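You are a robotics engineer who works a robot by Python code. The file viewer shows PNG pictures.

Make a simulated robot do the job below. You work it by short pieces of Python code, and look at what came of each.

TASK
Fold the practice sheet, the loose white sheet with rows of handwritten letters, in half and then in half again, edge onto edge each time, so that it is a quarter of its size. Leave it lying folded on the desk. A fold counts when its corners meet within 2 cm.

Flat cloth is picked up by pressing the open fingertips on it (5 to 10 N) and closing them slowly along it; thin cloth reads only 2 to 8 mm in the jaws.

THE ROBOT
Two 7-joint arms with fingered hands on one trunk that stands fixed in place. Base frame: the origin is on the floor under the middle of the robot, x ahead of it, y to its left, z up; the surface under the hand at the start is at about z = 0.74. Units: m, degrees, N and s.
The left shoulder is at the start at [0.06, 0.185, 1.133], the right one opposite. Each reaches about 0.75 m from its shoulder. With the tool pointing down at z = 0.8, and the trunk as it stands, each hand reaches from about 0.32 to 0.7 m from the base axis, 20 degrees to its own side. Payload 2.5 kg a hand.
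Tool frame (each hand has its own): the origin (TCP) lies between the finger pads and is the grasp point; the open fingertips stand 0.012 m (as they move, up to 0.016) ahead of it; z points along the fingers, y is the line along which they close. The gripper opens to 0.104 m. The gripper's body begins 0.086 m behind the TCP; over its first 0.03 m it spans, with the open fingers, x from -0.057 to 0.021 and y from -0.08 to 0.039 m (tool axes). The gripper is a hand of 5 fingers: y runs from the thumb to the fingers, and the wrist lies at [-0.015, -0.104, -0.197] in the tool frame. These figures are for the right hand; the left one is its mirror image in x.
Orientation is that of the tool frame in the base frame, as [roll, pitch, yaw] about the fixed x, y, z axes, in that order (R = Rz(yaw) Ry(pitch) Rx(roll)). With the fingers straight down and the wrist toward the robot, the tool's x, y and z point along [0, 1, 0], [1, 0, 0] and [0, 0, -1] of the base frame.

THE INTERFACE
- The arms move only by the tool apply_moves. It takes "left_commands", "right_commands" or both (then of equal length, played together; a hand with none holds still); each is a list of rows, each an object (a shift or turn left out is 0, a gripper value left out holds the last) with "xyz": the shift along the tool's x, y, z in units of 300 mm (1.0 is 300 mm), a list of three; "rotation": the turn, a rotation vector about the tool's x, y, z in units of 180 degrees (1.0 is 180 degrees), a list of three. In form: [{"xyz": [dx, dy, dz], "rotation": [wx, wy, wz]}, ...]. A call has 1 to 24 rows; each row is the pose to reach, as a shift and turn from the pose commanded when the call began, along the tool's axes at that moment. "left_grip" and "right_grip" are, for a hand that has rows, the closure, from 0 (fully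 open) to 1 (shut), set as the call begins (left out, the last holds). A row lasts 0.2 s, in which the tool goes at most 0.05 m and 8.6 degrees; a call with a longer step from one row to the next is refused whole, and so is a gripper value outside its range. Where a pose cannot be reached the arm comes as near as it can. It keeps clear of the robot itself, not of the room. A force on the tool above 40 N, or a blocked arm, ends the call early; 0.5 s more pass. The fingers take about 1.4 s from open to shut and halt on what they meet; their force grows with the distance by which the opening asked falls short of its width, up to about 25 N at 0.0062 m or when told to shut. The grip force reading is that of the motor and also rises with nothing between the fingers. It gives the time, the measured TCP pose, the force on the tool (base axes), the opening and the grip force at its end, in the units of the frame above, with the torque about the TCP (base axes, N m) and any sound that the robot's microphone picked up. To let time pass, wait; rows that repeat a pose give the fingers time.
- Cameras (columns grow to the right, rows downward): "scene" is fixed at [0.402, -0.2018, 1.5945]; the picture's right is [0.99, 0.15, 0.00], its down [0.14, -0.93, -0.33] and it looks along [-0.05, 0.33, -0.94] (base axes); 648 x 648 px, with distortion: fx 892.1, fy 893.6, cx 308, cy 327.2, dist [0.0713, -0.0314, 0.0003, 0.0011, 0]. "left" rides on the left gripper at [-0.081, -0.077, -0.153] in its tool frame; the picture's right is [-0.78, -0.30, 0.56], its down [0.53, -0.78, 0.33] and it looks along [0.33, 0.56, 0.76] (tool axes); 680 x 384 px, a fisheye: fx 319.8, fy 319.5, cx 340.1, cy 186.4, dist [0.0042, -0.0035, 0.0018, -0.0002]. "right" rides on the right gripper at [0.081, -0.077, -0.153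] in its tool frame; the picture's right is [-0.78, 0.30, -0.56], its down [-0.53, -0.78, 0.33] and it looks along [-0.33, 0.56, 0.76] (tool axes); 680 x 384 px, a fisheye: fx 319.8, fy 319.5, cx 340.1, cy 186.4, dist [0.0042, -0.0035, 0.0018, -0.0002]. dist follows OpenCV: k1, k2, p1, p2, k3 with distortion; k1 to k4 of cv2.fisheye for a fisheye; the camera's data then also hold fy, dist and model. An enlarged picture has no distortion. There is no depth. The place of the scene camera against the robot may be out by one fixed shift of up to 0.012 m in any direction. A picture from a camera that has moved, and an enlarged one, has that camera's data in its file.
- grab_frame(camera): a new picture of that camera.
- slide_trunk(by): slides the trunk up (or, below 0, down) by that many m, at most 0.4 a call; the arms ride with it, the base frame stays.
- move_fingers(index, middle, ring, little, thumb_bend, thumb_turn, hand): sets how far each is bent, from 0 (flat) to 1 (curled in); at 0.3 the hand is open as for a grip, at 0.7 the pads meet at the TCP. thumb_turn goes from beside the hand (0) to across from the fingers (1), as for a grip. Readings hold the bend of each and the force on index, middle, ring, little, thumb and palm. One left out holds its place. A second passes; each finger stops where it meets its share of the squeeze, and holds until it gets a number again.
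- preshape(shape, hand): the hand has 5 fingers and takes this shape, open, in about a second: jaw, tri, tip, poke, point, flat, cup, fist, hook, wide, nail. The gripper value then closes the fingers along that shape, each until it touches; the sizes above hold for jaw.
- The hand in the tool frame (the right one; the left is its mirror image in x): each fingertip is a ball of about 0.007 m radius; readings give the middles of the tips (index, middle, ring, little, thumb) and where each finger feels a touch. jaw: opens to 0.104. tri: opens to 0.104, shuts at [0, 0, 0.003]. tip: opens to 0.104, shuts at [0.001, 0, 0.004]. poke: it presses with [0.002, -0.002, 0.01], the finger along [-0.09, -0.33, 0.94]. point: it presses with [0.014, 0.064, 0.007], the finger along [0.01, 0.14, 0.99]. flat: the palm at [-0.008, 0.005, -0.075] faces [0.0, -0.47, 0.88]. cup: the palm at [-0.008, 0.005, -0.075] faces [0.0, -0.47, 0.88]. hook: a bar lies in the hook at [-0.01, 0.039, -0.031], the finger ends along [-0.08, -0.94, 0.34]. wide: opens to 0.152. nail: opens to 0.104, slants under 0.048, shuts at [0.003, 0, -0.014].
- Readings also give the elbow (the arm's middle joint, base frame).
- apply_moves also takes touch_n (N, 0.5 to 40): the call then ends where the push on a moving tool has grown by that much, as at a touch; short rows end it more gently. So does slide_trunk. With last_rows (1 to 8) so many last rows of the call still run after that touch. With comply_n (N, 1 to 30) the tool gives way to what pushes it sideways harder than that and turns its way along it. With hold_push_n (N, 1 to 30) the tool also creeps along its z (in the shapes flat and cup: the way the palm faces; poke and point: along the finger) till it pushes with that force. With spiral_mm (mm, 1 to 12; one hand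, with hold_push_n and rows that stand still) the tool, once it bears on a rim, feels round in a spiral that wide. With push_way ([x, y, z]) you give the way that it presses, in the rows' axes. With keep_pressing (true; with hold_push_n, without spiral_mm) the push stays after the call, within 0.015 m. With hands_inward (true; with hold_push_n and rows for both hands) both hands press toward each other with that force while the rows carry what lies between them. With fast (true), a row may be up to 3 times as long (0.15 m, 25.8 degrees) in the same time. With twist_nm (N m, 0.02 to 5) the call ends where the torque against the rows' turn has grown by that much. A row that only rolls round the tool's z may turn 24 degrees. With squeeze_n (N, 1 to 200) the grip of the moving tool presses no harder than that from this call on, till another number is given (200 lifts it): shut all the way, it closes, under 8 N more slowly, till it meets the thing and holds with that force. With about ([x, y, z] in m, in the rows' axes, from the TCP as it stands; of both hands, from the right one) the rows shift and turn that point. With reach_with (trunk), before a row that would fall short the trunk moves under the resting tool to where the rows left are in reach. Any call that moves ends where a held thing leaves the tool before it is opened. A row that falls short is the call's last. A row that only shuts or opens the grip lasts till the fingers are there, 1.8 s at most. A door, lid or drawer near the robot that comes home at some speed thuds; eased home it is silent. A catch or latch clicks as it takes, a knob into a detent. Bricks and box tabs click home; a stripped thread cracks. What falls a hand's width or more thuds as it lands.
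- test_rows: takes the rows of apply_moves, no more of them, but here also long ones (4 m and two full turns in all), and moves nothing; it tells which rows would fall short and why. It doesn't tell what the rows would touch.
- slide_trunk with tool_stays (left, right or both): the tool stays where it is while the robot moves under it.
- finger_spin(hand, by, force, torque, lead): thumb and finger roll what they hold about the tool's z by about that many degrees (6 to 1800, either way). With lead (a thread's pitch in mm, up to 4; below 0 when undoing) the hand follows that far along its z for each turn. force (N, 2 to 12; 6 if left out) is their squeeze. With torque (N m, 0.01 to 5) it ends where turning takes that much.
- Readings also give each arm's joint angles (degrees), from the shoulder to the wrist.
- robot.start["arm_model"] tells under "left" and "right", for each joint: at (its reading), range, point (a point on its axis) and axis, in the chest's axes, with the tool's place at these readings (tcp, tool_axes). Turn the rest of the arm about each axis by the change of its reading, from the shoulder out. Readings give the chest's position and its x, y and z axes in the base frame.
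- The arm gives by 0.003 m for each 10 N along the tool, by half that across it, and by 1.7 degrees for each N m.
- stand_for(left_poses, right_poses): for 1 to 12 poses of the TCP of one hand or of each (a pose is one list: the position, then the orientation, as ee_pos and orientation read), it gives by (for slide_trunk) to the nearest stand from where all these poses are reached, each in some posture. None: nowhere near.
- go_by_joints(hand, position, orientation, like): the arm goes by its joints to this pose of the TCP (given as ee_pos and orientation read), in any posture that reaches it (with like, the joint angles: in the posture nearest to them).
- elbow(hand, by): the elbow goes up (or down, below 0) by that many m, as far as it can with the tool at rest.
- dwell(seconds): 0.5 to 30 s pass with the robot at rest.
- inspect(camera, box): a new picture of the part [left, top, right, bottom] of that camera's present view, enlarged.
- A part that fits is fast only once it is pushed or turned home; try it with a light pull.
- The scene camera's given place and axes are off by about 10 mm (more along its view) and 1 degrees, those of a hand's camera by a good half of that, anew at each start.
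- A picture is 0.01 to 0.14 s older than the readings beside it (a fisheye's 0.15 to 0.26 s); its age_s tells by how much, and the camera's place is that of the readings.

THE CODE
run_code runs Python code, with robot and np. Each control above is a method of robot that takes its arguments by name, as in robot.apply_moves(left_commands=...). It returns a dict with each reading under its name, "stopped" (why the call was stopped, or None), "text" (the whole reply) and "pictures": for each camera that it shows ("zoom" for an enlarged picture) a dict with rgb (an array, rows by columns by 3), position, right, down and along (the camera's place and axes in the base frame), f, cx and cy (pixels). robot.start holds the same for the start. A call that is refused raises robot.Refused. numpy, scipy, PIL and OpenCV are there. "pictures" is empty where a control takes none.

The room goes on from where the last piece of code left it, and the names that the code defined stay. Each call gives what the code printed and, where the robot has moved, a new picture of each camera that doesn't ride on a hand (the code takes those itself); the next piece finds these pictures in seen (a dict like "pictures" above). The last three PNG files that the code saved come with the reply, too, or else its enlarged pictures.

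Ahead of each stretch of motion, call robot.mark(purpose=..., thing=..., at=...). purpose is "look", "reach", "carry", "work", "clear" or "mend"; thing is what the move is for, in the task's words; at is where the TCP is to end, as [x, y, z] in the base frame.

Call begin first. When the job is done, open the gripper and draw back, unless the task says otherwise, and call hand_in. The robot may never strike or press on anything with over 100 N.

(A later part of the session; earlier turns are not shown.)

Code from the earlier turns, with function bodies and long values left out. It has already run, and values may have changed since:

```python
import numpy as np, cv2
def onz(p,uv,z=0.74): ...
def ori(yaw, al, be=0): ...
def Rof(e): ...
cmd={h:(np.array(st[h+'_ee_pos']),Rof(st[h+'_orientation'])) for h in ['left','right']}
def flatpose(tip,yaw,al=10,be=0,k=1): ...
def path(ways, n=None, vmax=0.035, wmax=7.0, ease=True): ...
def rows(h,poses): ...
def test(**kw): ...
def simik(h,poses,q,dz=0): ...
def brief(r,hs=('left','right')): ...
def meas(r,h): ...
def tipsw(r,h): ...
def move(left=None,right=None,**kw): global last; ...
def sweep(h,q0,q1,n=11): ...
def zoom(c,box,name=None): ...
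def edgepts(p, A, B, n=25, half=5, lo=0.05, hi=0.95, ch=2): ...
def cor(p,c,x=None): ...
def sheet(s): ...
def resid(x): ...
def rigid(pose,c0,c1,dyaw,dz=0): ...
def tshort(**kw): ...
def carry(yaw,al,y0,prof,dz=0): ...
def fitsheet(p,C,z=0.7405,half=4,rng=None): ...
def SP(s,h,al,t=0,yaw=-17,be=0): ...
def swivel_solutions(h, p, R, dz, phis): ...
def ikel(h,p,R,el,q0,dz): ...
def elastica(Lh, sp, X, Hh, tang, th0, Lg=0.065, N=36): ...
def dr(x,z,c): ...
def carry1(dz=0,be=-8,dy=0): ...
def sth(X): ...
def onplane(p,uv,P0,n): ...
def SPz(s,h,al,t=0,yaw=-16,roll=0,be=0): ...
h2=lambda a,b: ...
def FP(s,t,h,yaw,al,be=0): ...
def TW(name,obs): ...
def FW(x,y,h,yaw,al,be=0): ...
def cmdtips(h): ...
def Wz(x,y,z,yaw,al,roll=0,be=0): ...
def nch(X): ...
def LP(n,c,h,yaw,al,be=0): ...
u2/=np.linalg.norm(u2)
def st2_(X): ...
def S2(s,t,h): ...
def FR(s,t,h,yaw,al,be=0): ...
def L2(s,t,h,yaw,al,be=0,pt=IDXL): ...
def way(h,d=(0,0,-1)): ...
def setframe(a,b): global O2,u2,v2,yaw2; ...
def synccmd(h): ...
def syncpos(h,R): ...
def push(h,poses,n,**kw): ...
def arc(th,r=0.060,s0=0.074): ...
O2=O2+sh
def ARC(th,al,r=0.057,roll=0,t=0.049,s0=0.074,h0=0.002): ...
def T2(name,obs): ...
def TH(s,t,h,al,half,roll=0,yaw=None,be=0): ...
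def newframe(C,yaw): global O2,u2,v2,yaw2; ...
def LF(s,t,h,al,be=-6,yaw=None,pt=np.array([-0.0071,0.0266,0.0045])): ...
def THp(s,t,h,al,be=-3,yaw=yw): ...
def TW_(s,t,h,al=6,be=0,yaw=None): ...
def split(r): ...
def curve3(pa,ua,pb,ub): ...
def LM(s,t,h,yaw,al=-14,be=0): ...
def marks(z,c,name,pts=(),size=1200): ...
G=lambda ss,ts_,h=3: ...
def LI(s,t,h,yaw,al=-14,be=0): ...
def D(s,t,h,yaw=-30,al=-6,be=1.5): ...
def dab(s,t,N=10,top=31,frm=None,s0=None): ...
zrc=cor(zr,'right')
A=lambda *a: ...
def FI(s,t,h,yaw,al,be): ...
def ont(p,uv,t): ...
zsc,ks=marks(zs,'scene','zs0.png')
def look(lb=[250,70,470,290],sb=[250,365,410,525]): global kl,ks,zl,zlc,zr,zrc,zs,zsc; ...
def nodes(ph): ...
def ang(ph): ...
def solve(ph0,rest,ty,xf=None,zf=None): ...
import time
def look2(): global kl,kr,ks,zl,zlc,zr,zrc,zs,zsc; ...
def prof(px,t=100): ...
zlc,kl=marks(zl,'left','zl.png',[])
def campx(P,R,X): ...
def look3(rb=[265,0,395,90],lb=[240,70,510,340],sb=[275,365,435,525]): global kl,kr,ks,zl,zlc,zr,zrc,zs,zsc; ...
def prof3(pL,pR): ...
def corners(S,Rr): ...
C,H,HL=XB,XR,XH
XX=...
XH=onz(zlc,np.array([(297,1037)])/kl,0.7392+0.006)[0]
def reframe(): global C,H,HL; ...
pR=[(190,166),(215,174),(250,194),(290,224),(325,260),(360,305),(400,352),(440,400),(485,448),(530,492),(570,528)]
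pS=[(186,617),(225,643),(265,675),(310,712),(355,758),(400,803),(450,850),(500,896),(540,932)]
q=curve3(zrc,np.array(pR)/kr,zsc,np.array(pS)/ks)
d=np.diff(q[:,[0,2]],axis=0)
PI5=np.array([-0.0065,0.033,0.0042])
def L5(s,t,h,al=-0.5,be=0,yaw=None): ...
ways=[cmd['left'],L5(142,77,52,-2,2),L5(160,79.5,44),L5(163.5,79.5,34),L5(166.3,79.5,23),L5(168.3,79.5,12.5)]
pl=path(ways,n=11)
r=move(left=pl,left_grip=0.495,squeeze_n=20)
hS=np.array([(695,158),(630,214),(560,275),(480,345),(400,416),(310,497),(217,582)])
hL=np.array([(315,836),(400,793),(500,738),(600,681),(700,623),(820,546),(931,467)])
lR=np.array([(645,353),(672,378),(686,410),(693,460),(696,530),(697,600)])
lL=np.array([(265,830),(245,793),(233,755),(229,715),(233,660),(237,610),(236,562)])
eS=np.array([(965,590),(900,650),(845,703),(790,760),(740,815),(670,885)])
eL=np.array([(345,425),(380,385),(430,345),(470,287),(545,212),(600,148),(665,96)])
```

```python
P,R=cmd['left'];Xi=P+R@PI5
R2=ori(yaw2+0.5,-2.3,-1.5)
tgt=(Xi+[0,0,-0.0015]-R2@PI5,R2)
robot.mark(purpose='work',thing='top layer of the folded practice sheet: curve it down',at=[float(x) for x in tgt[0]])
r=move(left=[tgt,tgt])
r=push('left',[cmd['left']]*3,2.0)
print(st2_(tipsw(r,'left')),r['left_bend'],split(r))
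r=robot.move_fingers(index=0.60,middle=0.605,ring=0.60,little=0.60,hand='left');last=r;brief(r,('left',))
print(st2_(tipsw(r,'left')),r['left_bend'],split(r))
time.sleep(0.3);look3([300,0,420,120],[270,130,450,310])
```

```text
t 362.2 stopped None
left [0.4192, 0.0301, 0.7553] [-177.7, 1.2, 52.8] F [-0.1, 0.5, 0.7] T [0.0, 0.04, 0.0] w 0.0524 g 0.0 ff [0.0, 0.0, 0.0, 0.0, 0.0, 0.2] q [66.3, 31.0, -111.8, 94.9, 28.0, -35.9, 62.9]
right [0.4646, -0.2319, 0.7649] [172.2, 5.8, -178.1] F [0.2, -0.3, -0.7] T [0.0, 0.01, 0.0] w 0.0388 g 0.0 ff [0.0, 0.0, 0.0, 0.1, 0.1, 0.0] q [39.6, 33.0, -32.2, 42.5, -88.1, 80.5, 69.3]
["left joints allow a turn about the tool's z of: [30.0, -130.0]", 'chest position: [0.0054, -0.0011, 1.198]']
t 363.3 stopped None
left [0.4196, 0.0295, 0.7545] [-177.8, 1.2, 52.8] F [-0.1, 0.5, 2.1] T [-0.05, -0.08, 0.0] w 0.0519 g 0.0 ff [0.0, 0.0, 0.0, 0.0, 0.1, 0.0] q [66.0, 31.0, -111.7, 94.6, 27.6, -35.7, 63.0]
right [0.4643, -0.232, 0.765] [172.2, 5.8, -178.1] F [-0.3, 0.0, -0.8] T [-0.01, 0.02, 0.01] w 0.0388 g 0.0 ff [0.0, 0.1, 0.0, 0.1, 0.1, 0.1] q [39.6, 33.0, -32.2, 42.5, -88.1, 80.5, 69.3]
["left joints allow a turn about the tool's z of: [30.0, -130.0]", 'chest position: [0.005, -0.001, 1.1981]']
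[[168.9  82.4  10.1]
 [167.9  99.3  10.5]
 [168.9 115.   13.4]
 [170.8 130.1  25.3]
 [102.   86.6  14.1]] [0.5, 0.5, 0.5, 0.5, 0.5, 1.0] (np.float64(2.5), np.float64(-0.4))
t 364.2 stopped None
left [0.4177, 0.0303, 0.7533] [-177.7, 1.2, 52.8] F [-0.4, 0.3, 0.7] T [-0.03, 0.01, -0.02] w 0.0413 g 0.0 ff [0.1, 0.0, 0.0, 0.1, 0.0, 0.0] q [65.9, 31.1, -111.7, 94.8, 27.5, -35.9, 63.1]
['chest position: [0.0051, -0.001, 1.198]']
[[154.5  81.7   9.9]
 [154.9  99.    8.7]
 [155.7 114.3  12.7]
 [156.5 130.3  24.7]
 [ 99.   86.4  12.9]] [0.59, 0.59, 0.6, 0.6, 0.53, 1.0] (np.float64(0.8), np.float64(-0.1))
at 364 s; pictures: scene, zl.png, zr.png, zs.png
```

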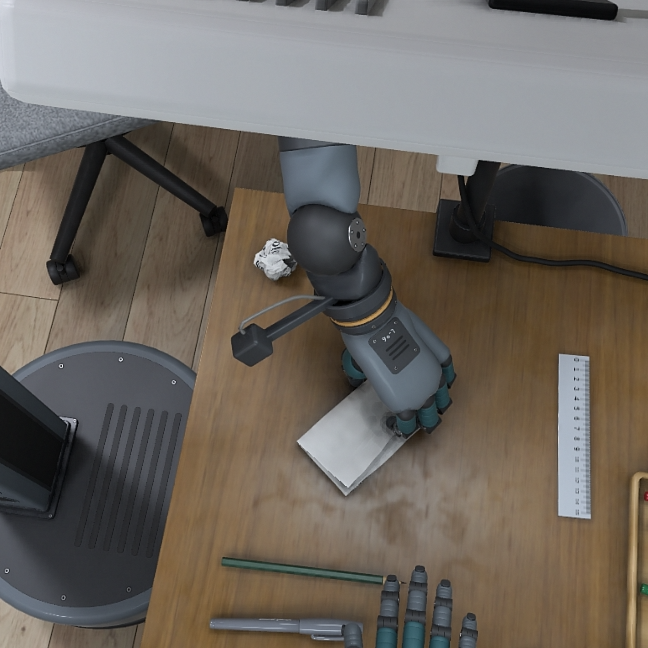

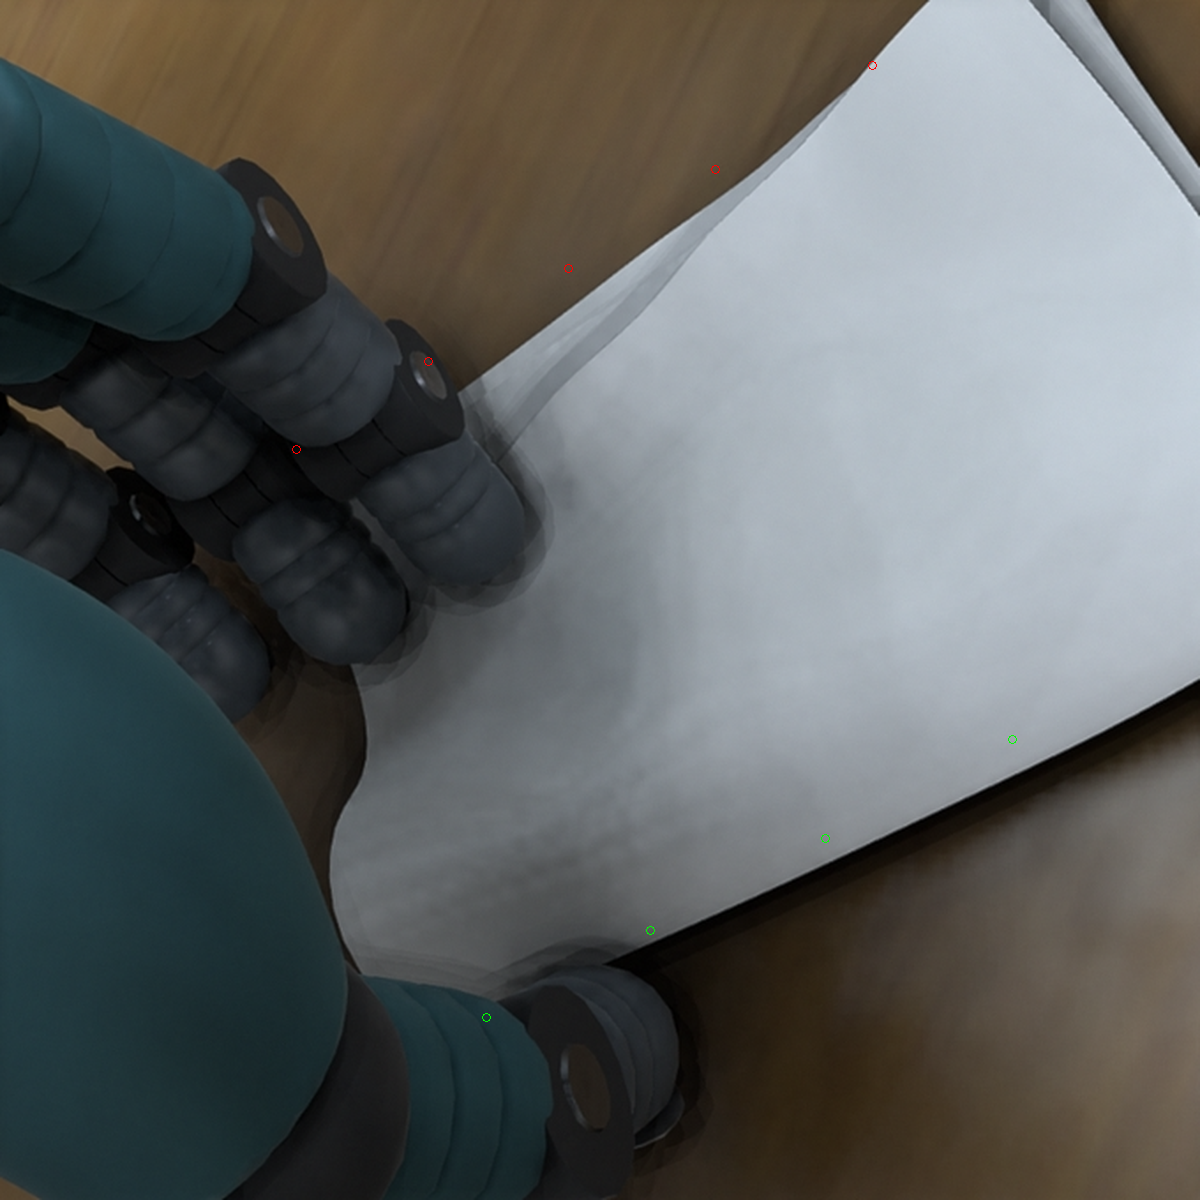

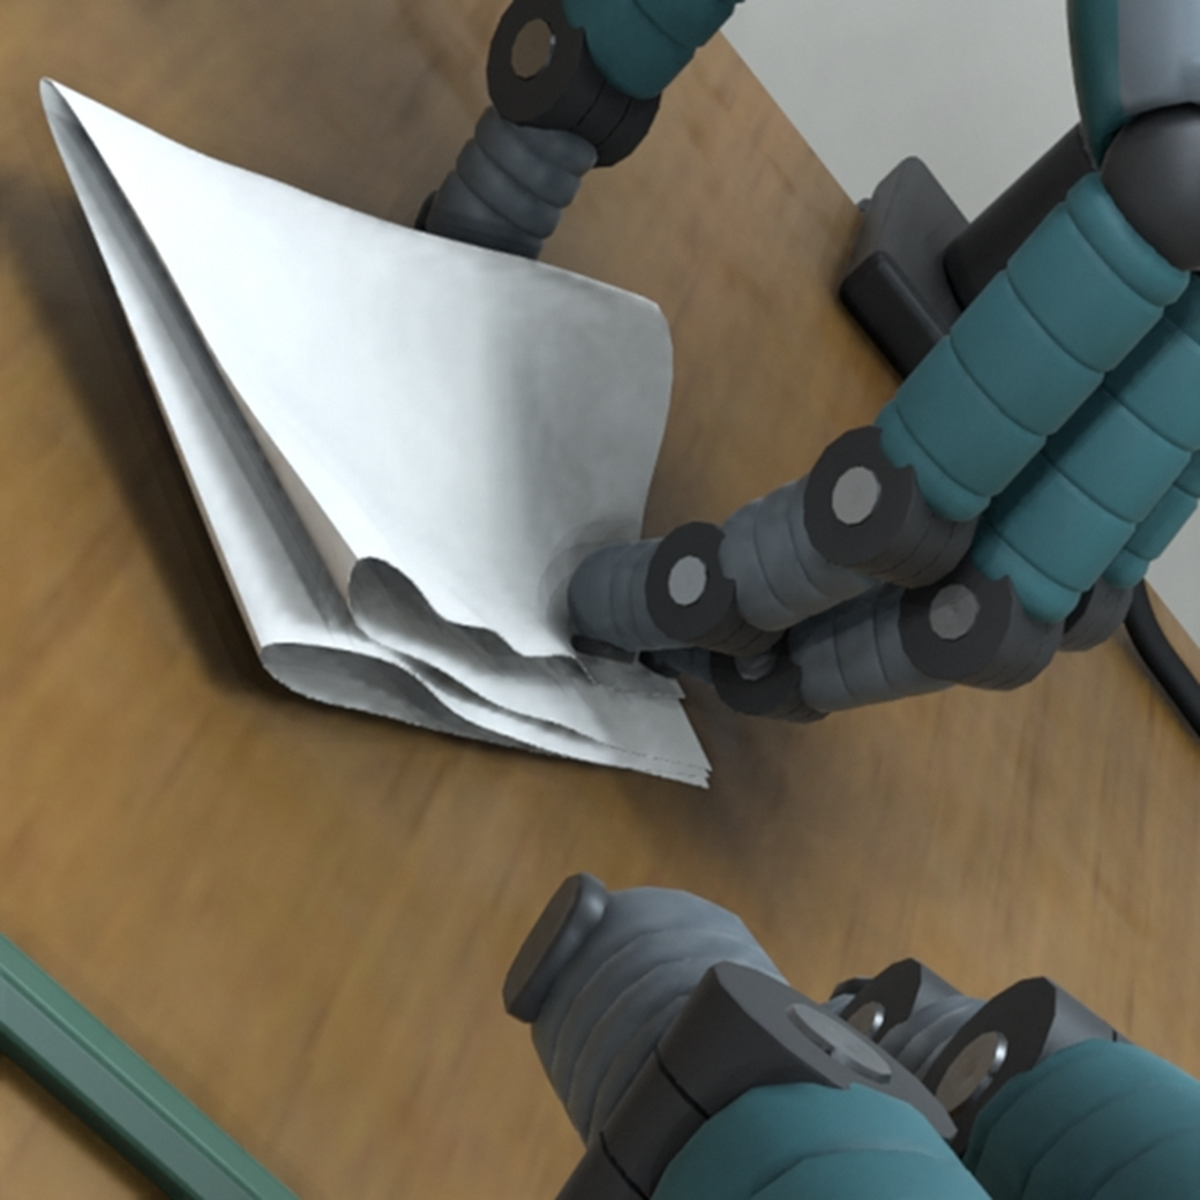

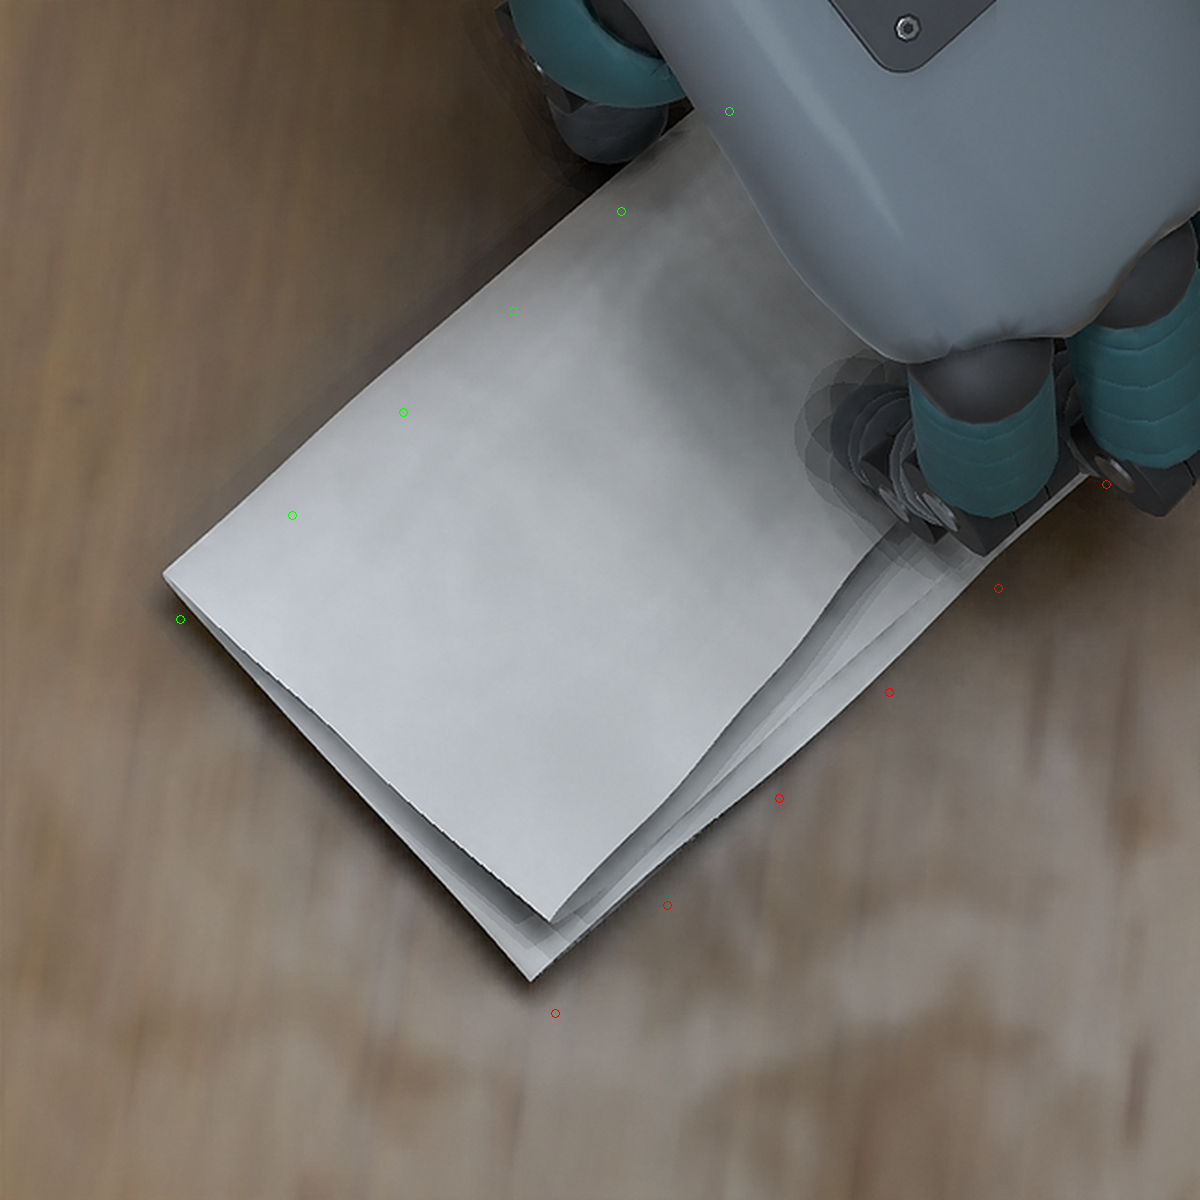

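```python
def slopes(q):
    q=np.array(q)[:,[0,2]];d=np.diff(q,axis=0);print(q.tolist());print('slopes',np.round(np.degrees(np.arctan2(d[:,1],d[:,0]))),'len',np.round(np.linalg.norm(d,axis=1),1))
lR=np.array([(645,298),(660,308),(669,335),(672,375),(666,420),(654,470),(645,520),(643,540)])
lL=np.array([(357,970),(340,930),(330,880),(335,835),(352,795),(366,755),(364,710),(352,665)])
print(curve3(zrc,lR/kr,zlc,lL/kl))
slopes(ont(zlc,lL/kl,104));slopes(ont(zrc,lR/kr,104))
print(st2_(onz(zrc,np.array([(683,698),(711,770),(708,787)])/kr,0.7392+0.005)))
hS=np.array([(690,112),(630,162),(540,238),(450,316),(350,402),(260,486)])
hL=np.array([(605,964),(700,922),(850,853),(1000,783),(1100,733),(1199,680)])
print(curve3(zsc,hS/ks,zlc,hL/kl))
```

```text
[[115.9 100.2  24.4   0. ]
 [119.2  99.2  26.    0. ]
 [124.1  97.6  26.1   0. ]
 [133.4  89.5  27.1   0. ]
 [136.3  91.6  22.9   0. ]
 [138.4  95.2  16.8   0. ]
 [141.2  98.2  11.1   0. ]
 [142.8  99.    9.2   0. ]]
[[115.7, 17.6], [119.7, 18.5], [125.1, 17.6], [130.4, 14.1], [135.8, 8.3], [141.5, 2.7], [147.7, -0.1], [153.6, -0.7]]
slopes [ 13.  -9. -33. -47. -44. -24.  -6.] len [4.1 5.5 6.4 7.9 8.  6.8 5.9]
[[113.6, 22.9], [116.3, 24.2], [120.2, 23.6], [124.9, 21.4], [129.2, 17.8], [133.4, 13.1], [138.1, 8.6], [140.1, 7.1]]
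slopes [ 26.  -9. -25. -40. -48. -44. -37.] len [3.  3.9 5.2 5.6 6.3 6.5 2.5]
[[165.4  97.3   5. ]
 [177.2  95.1   5. ]
 [180.2  91.9   5. ]]
[[108.3  91.8   0.9  10.2]
 [107.3  83.6   9.1   1.1]
 [106.5  68.1   9.7   0. ]
 [105.9  52.3   9.1   0. ]
 [105.3  34.9   9.2   0.1]
 [105.4  20.7   8.    3.7]]
at 364 s; pictures: none, as the robot has not moved
```

```python
r=robot.move_fingers(index=0.665,middle=0.675,ring=0.665,little=0.665,hand='left');last=r;brief(r,('left',))
print(st2_(tipsw(r,'left')),r['left_bend'],split(r))
time.sleep(0.3);look3([300,0,420,120],[270,130,450,310])
```

```text
t 365.2 stopped None
left [0.4176, 0.0303, 0.7531] [-177.7, 1.2, 52.8] F [0.1, -0.1, 0.0] T [0.02, -0.01, 0.02] w 0.0329 g 0.1 ff [0.1, 0.0, 0.0, 0.1, 0.0, 0.0] q [65.9, 31.0, -111.7, 94.8, 27.5, -35.9, 63.1]
['chest position: [0.0051, -0.001, 1.198]']
[[146.8  82.    9.2]
 [145.7  98.7   9.9]
 [145.8 114.4  12.7]
 [148.9 130.5  23.9]
 [ 98.9  86.3  12.7]] [0.65, 0.67, 0.66, 0.66, 0.55, 1.0] (np.float64(-0.2), np.float64(0.2))
at 365 s; pictures: scene, zl.png, zr.png, zs.png
```

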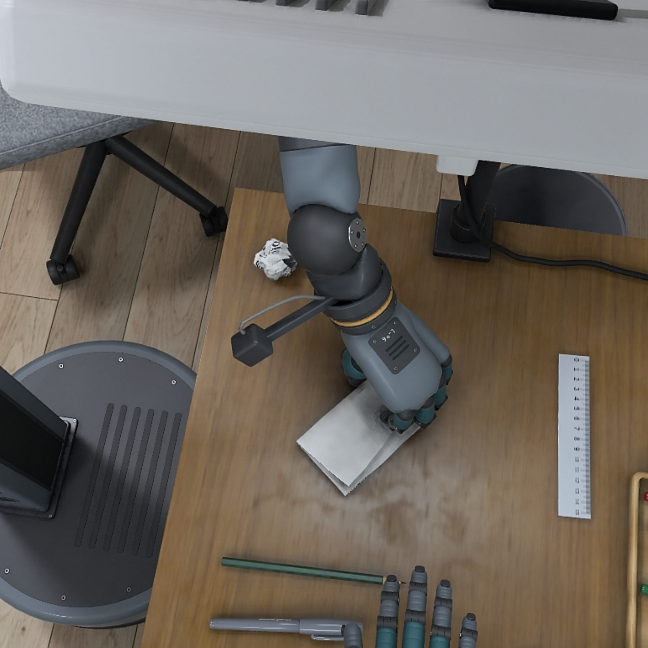

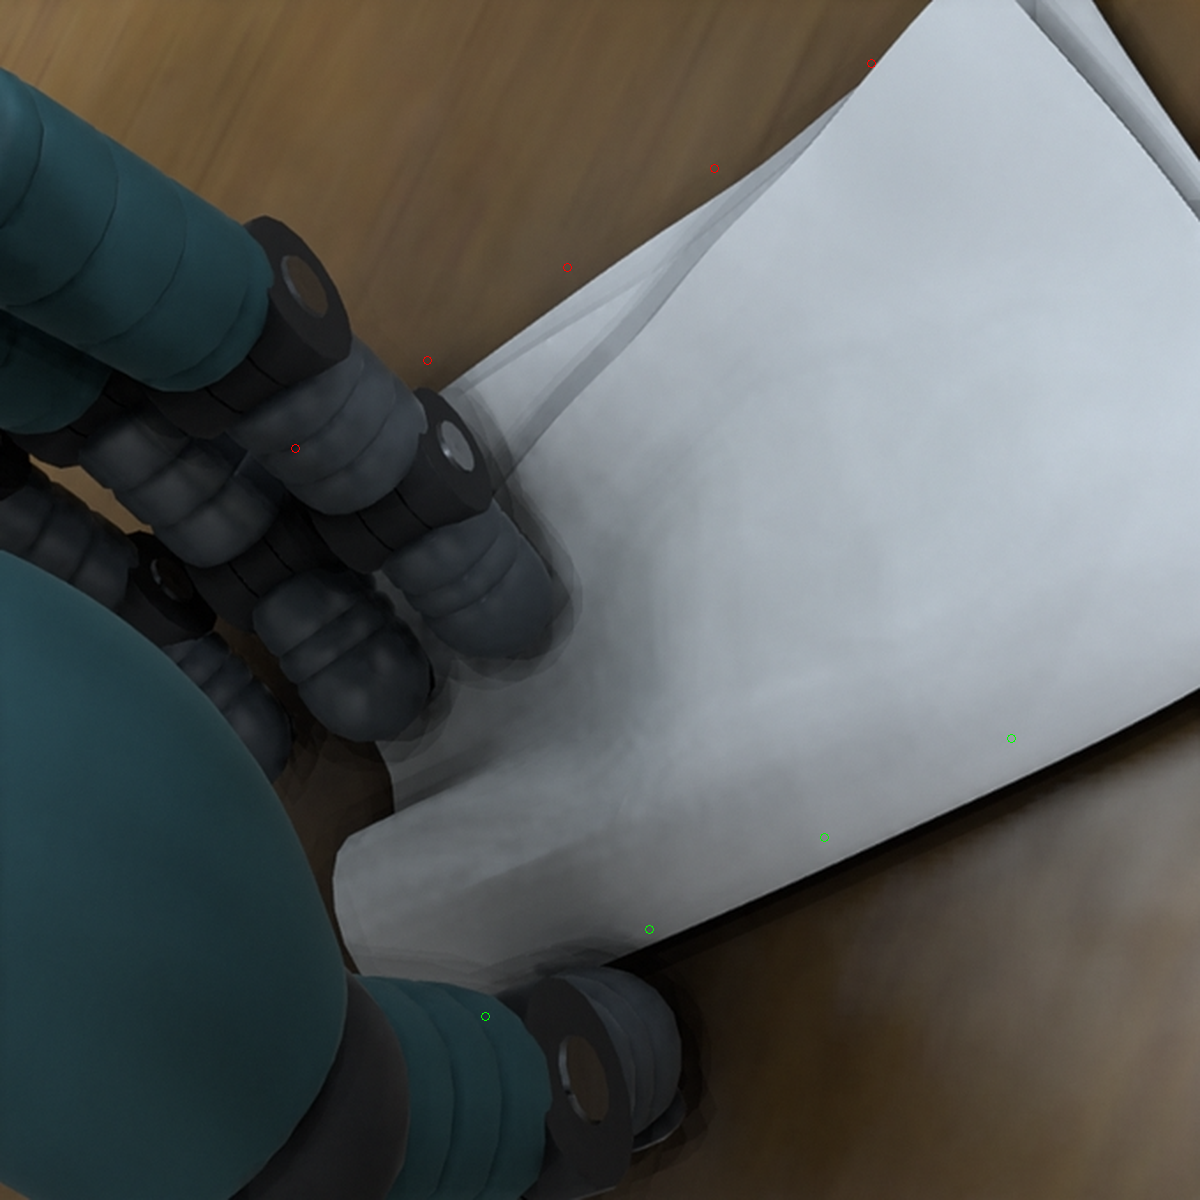

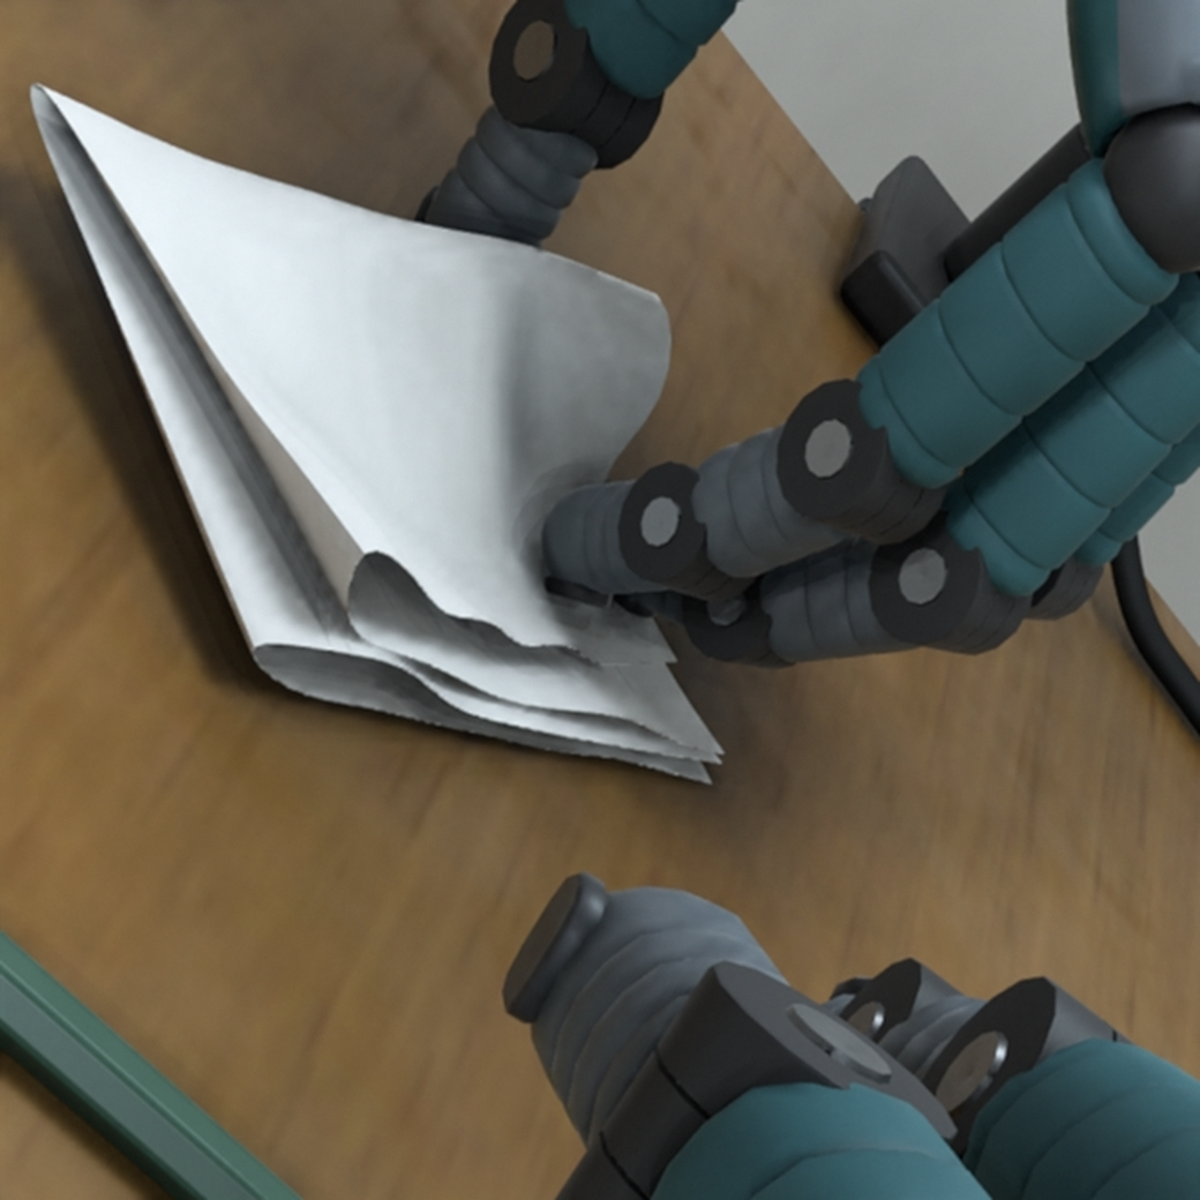

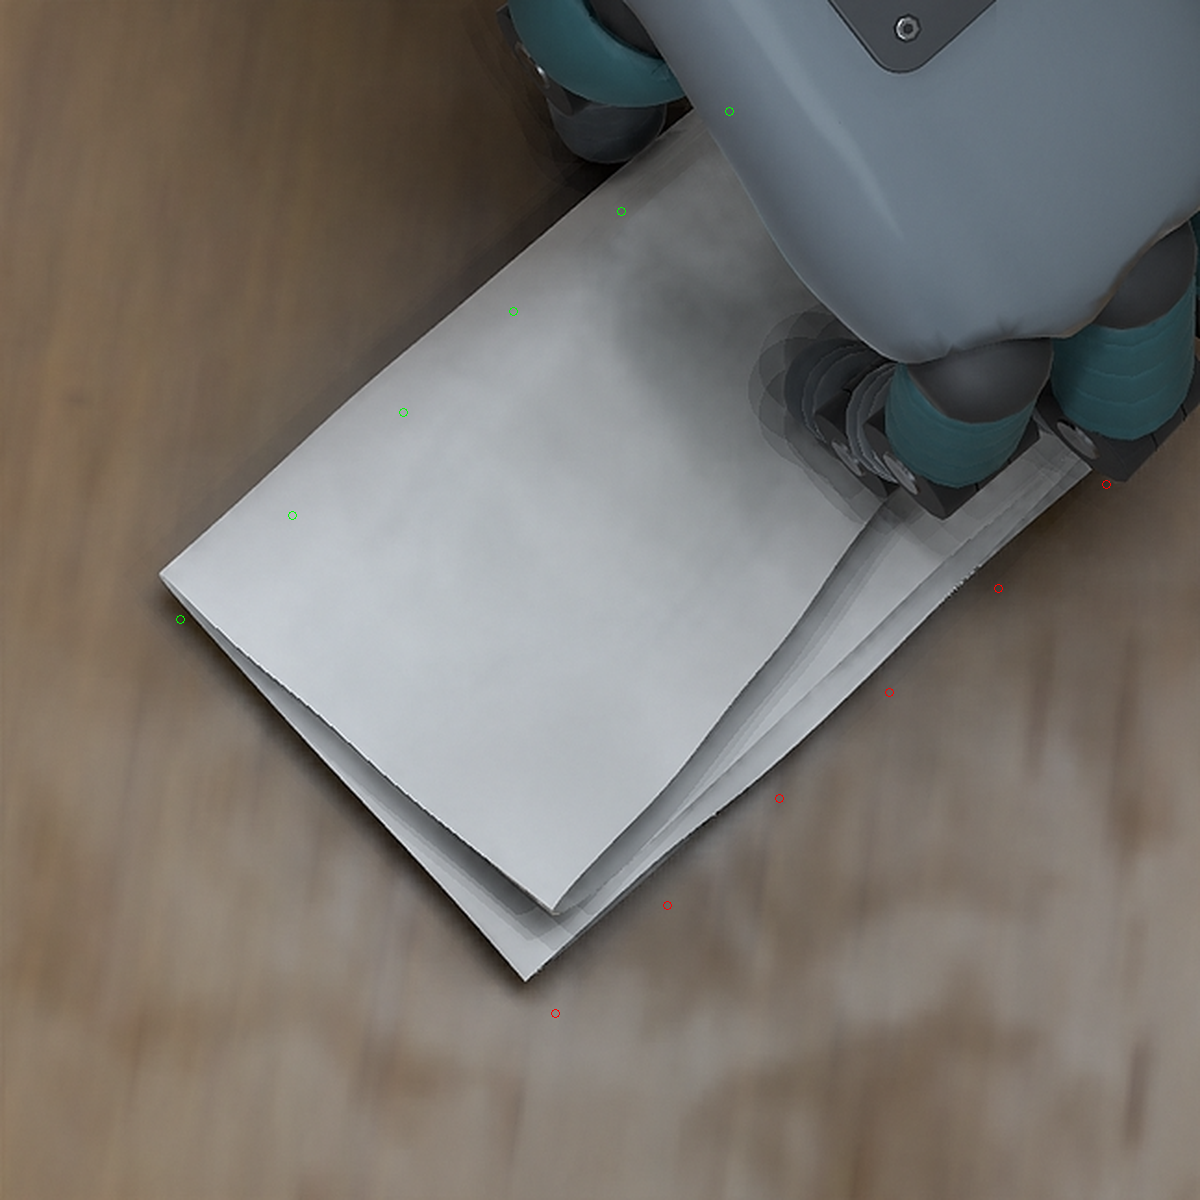

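```python
lR=np.array([(640,288),(657,295),(667,320),(670,355),(664,390),(648,420),(628,445),(612,470),(607,482)])
lL=np.array([(358,972),(341,935),(333,890),(336,860),(347,838)])
for t in (101,104): slopes(ont(zrc,lR/kr,t))
slopes(ont(zlc,lL/kl,103));slopes(ont(zlc,np.array([(394,815),(390,780),(376,742)])/kl,103))
print(st2_(onz(zrc,np.array([(677,662),(723,754),(721,763),(711,783)])/kr,0.7392+0.005)))
z2=zoom('left',[295,225,355,285]);z2c,k2=marks(z2,'left','z2.png',[],size=900)
```

```text
[[113.8, 23.9], [116.4, 25.6], [120.1, 25.3], [124.2, 23.5], [127.4, 20.5], [128.9, 16.6], [129.5, 12.4], [130.6, 8.7], [131.4, 7.3]]
slopes [ 33.  -5. -24. -43. -69. -82. -73. -60.] len [3.1 3.7 4.5 4.4 4.2 4.2 3.9 1.6]
[[111.9, 22.7], [114.5, 24.4], [118.3, 24.1], [122.4, 22.3], [125.6, 19.3], [127.2, 15.3], [127.8, 11.1], [128.9, 7.4], [129.7, 5.9]]
slopes [ 33.  -5. -24. -43. -68. -82. -73. -62.] len [3.1 3.8 4.5 4.4 4.3 4.2 3.9 1.7]
[[114.8, 19.1], [118.5, 20.1], [123.3, 19.1], [126.7, 16.9], [129.6, 13.5]]
slopes [ 15. -12. -33. -50.] len [3.8 4.9 4.  4.5]
[[133.7, 2.6], [138.2, 0.9], [142.7, 1.3]]
slopes [-21.   5.] len [4.8 4.5]
[[159.2 100.4   5. ]
 [174.1 100.5   5. ]
 [175.7  98.6   5. ]
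 [179.6  92.9   5. ]]
at 365 s; pictures: z2.png
```

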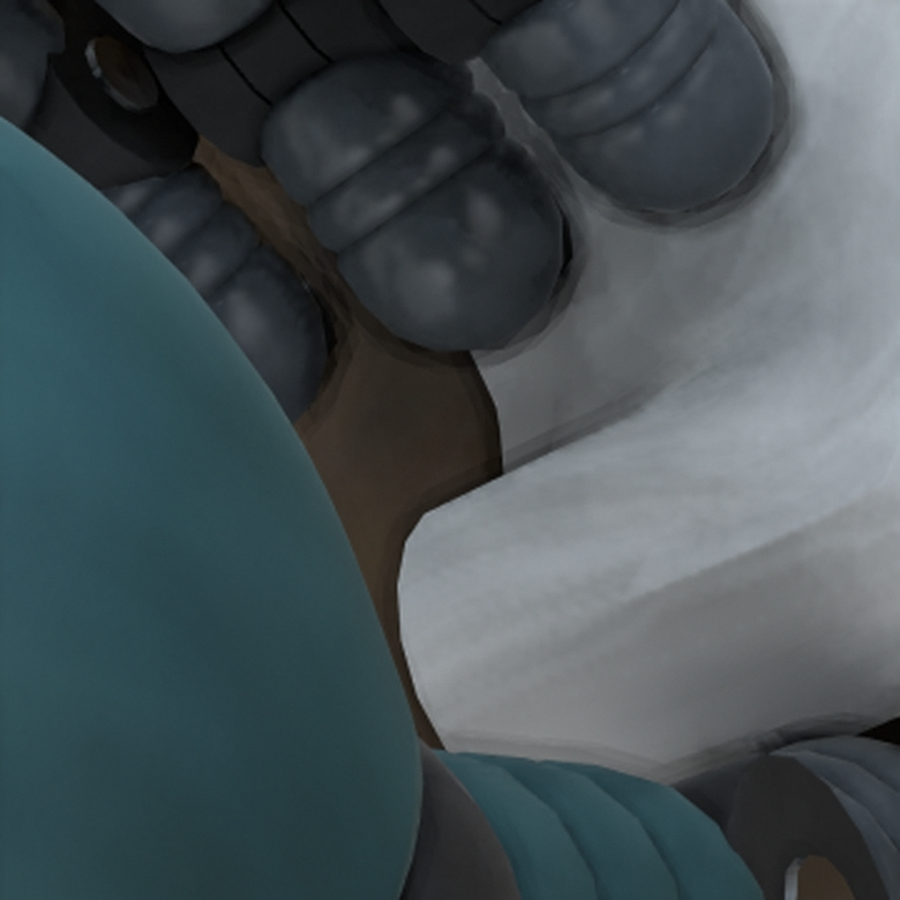

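```python
R=cmd['left'][1];syncpos('left',R);P=cmd['left'][0]
end=LI(122,70,58,yaw2,-4,4)
robot.mark(purpose='clear',thing='folded practice sheet',at=[float(x) for x in end[0]])
r=move(left=[(P+[0,0,0.002],R),(P+[0,0,0.006],R)])
if r['stopped']: syncpos('left',R)
P=cmd['left'][0]
pl=path([cmd['left'],(P+[0,0,0.018]-u2*0.003,R),(P+[0,0,0.040]-u2*0.012,R),end],n=9)
r=move(left=pl,left_grip=0.23)
print(st2_(tipsw(r,'left')),r['left_bend'])
time.sleep(0.8);look3([290,0,410,120],[270,10,510,250],[285,365,445,525])
```

```text
t 366.0 stopped None
left [0.4187, 0.0292, 0.7601] [-177.8, 1.2, 52.8] F [-0.7, -0.5, 1.2] T [0.01, -0.02, -0.01] w 0.0331 g 0.2 ff [0.1, 0.1, 0.0, 0.0, 0.1, 0.0] q [66.8, 31.4, -111.6, 95.8, 28.3, -36.5, 62.7]
right [0.4644, -0.2318, 0.765] [172.2, 5.8, -178.1] F [-0.4, 0.1, -1.1] T [0.01, 0.03, -0.02] w 0.0388 g 0.1 ff [0.0, 0.1, 0.0, 0.1, 0.0, 0.1] q [39.6, 33.0, -32.2, 42.5, -88.1, 80.5, 69.3]
["left joints allow a turn about the tool's z of: [30.0, -130.0]", 'chest position: [0.0052, -0.001, 1.198]']
t 368.2 stopped None
left [0.3639, 0.0558, 0.8049] [-176.2, -3.7, 52.3] F [-0.6, -0.8, 0.6] T [-0.02, -0.01, 0.03] w 0.0791 g 0.0 ff [0.0, 0.0, 0.0, 0.0, 0.0, 0.1] q [70.6, 40.3, -112.9, 118.4, 23.2, -53.1, 66.4]
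right [0.4641, -0.2318, 0.765] [172.3, 5.8, -178.0] F [0.4, -0.1, 0.0] T [0.02, 0.01, 0.0] w 0.0388 g 0.1 ff [0.0, 0.1, 0.1, 0.0, 0.1, 0.0] q [39.6, 33.1, -32.2, 42.6, -88.1, 80.6, 69.4]
["left joints allow a turn about the tool's z of: [40.0, -120.0]", 'chest position: [0.0047, -0.0002, 1.1971]']
[[122.5  68.7  57.7]
 [122.5  86.3  59.2]
 [123.9 102.2  64.6]
 [121.6 115.6  78.7]
 [ 27.7  73.8  66.7]] [0.4, 0.39, 0.39, 0.42, 0.4, 0.98]
at 368 s; pictures: scene, zl.png, zr.png, zs.png
```

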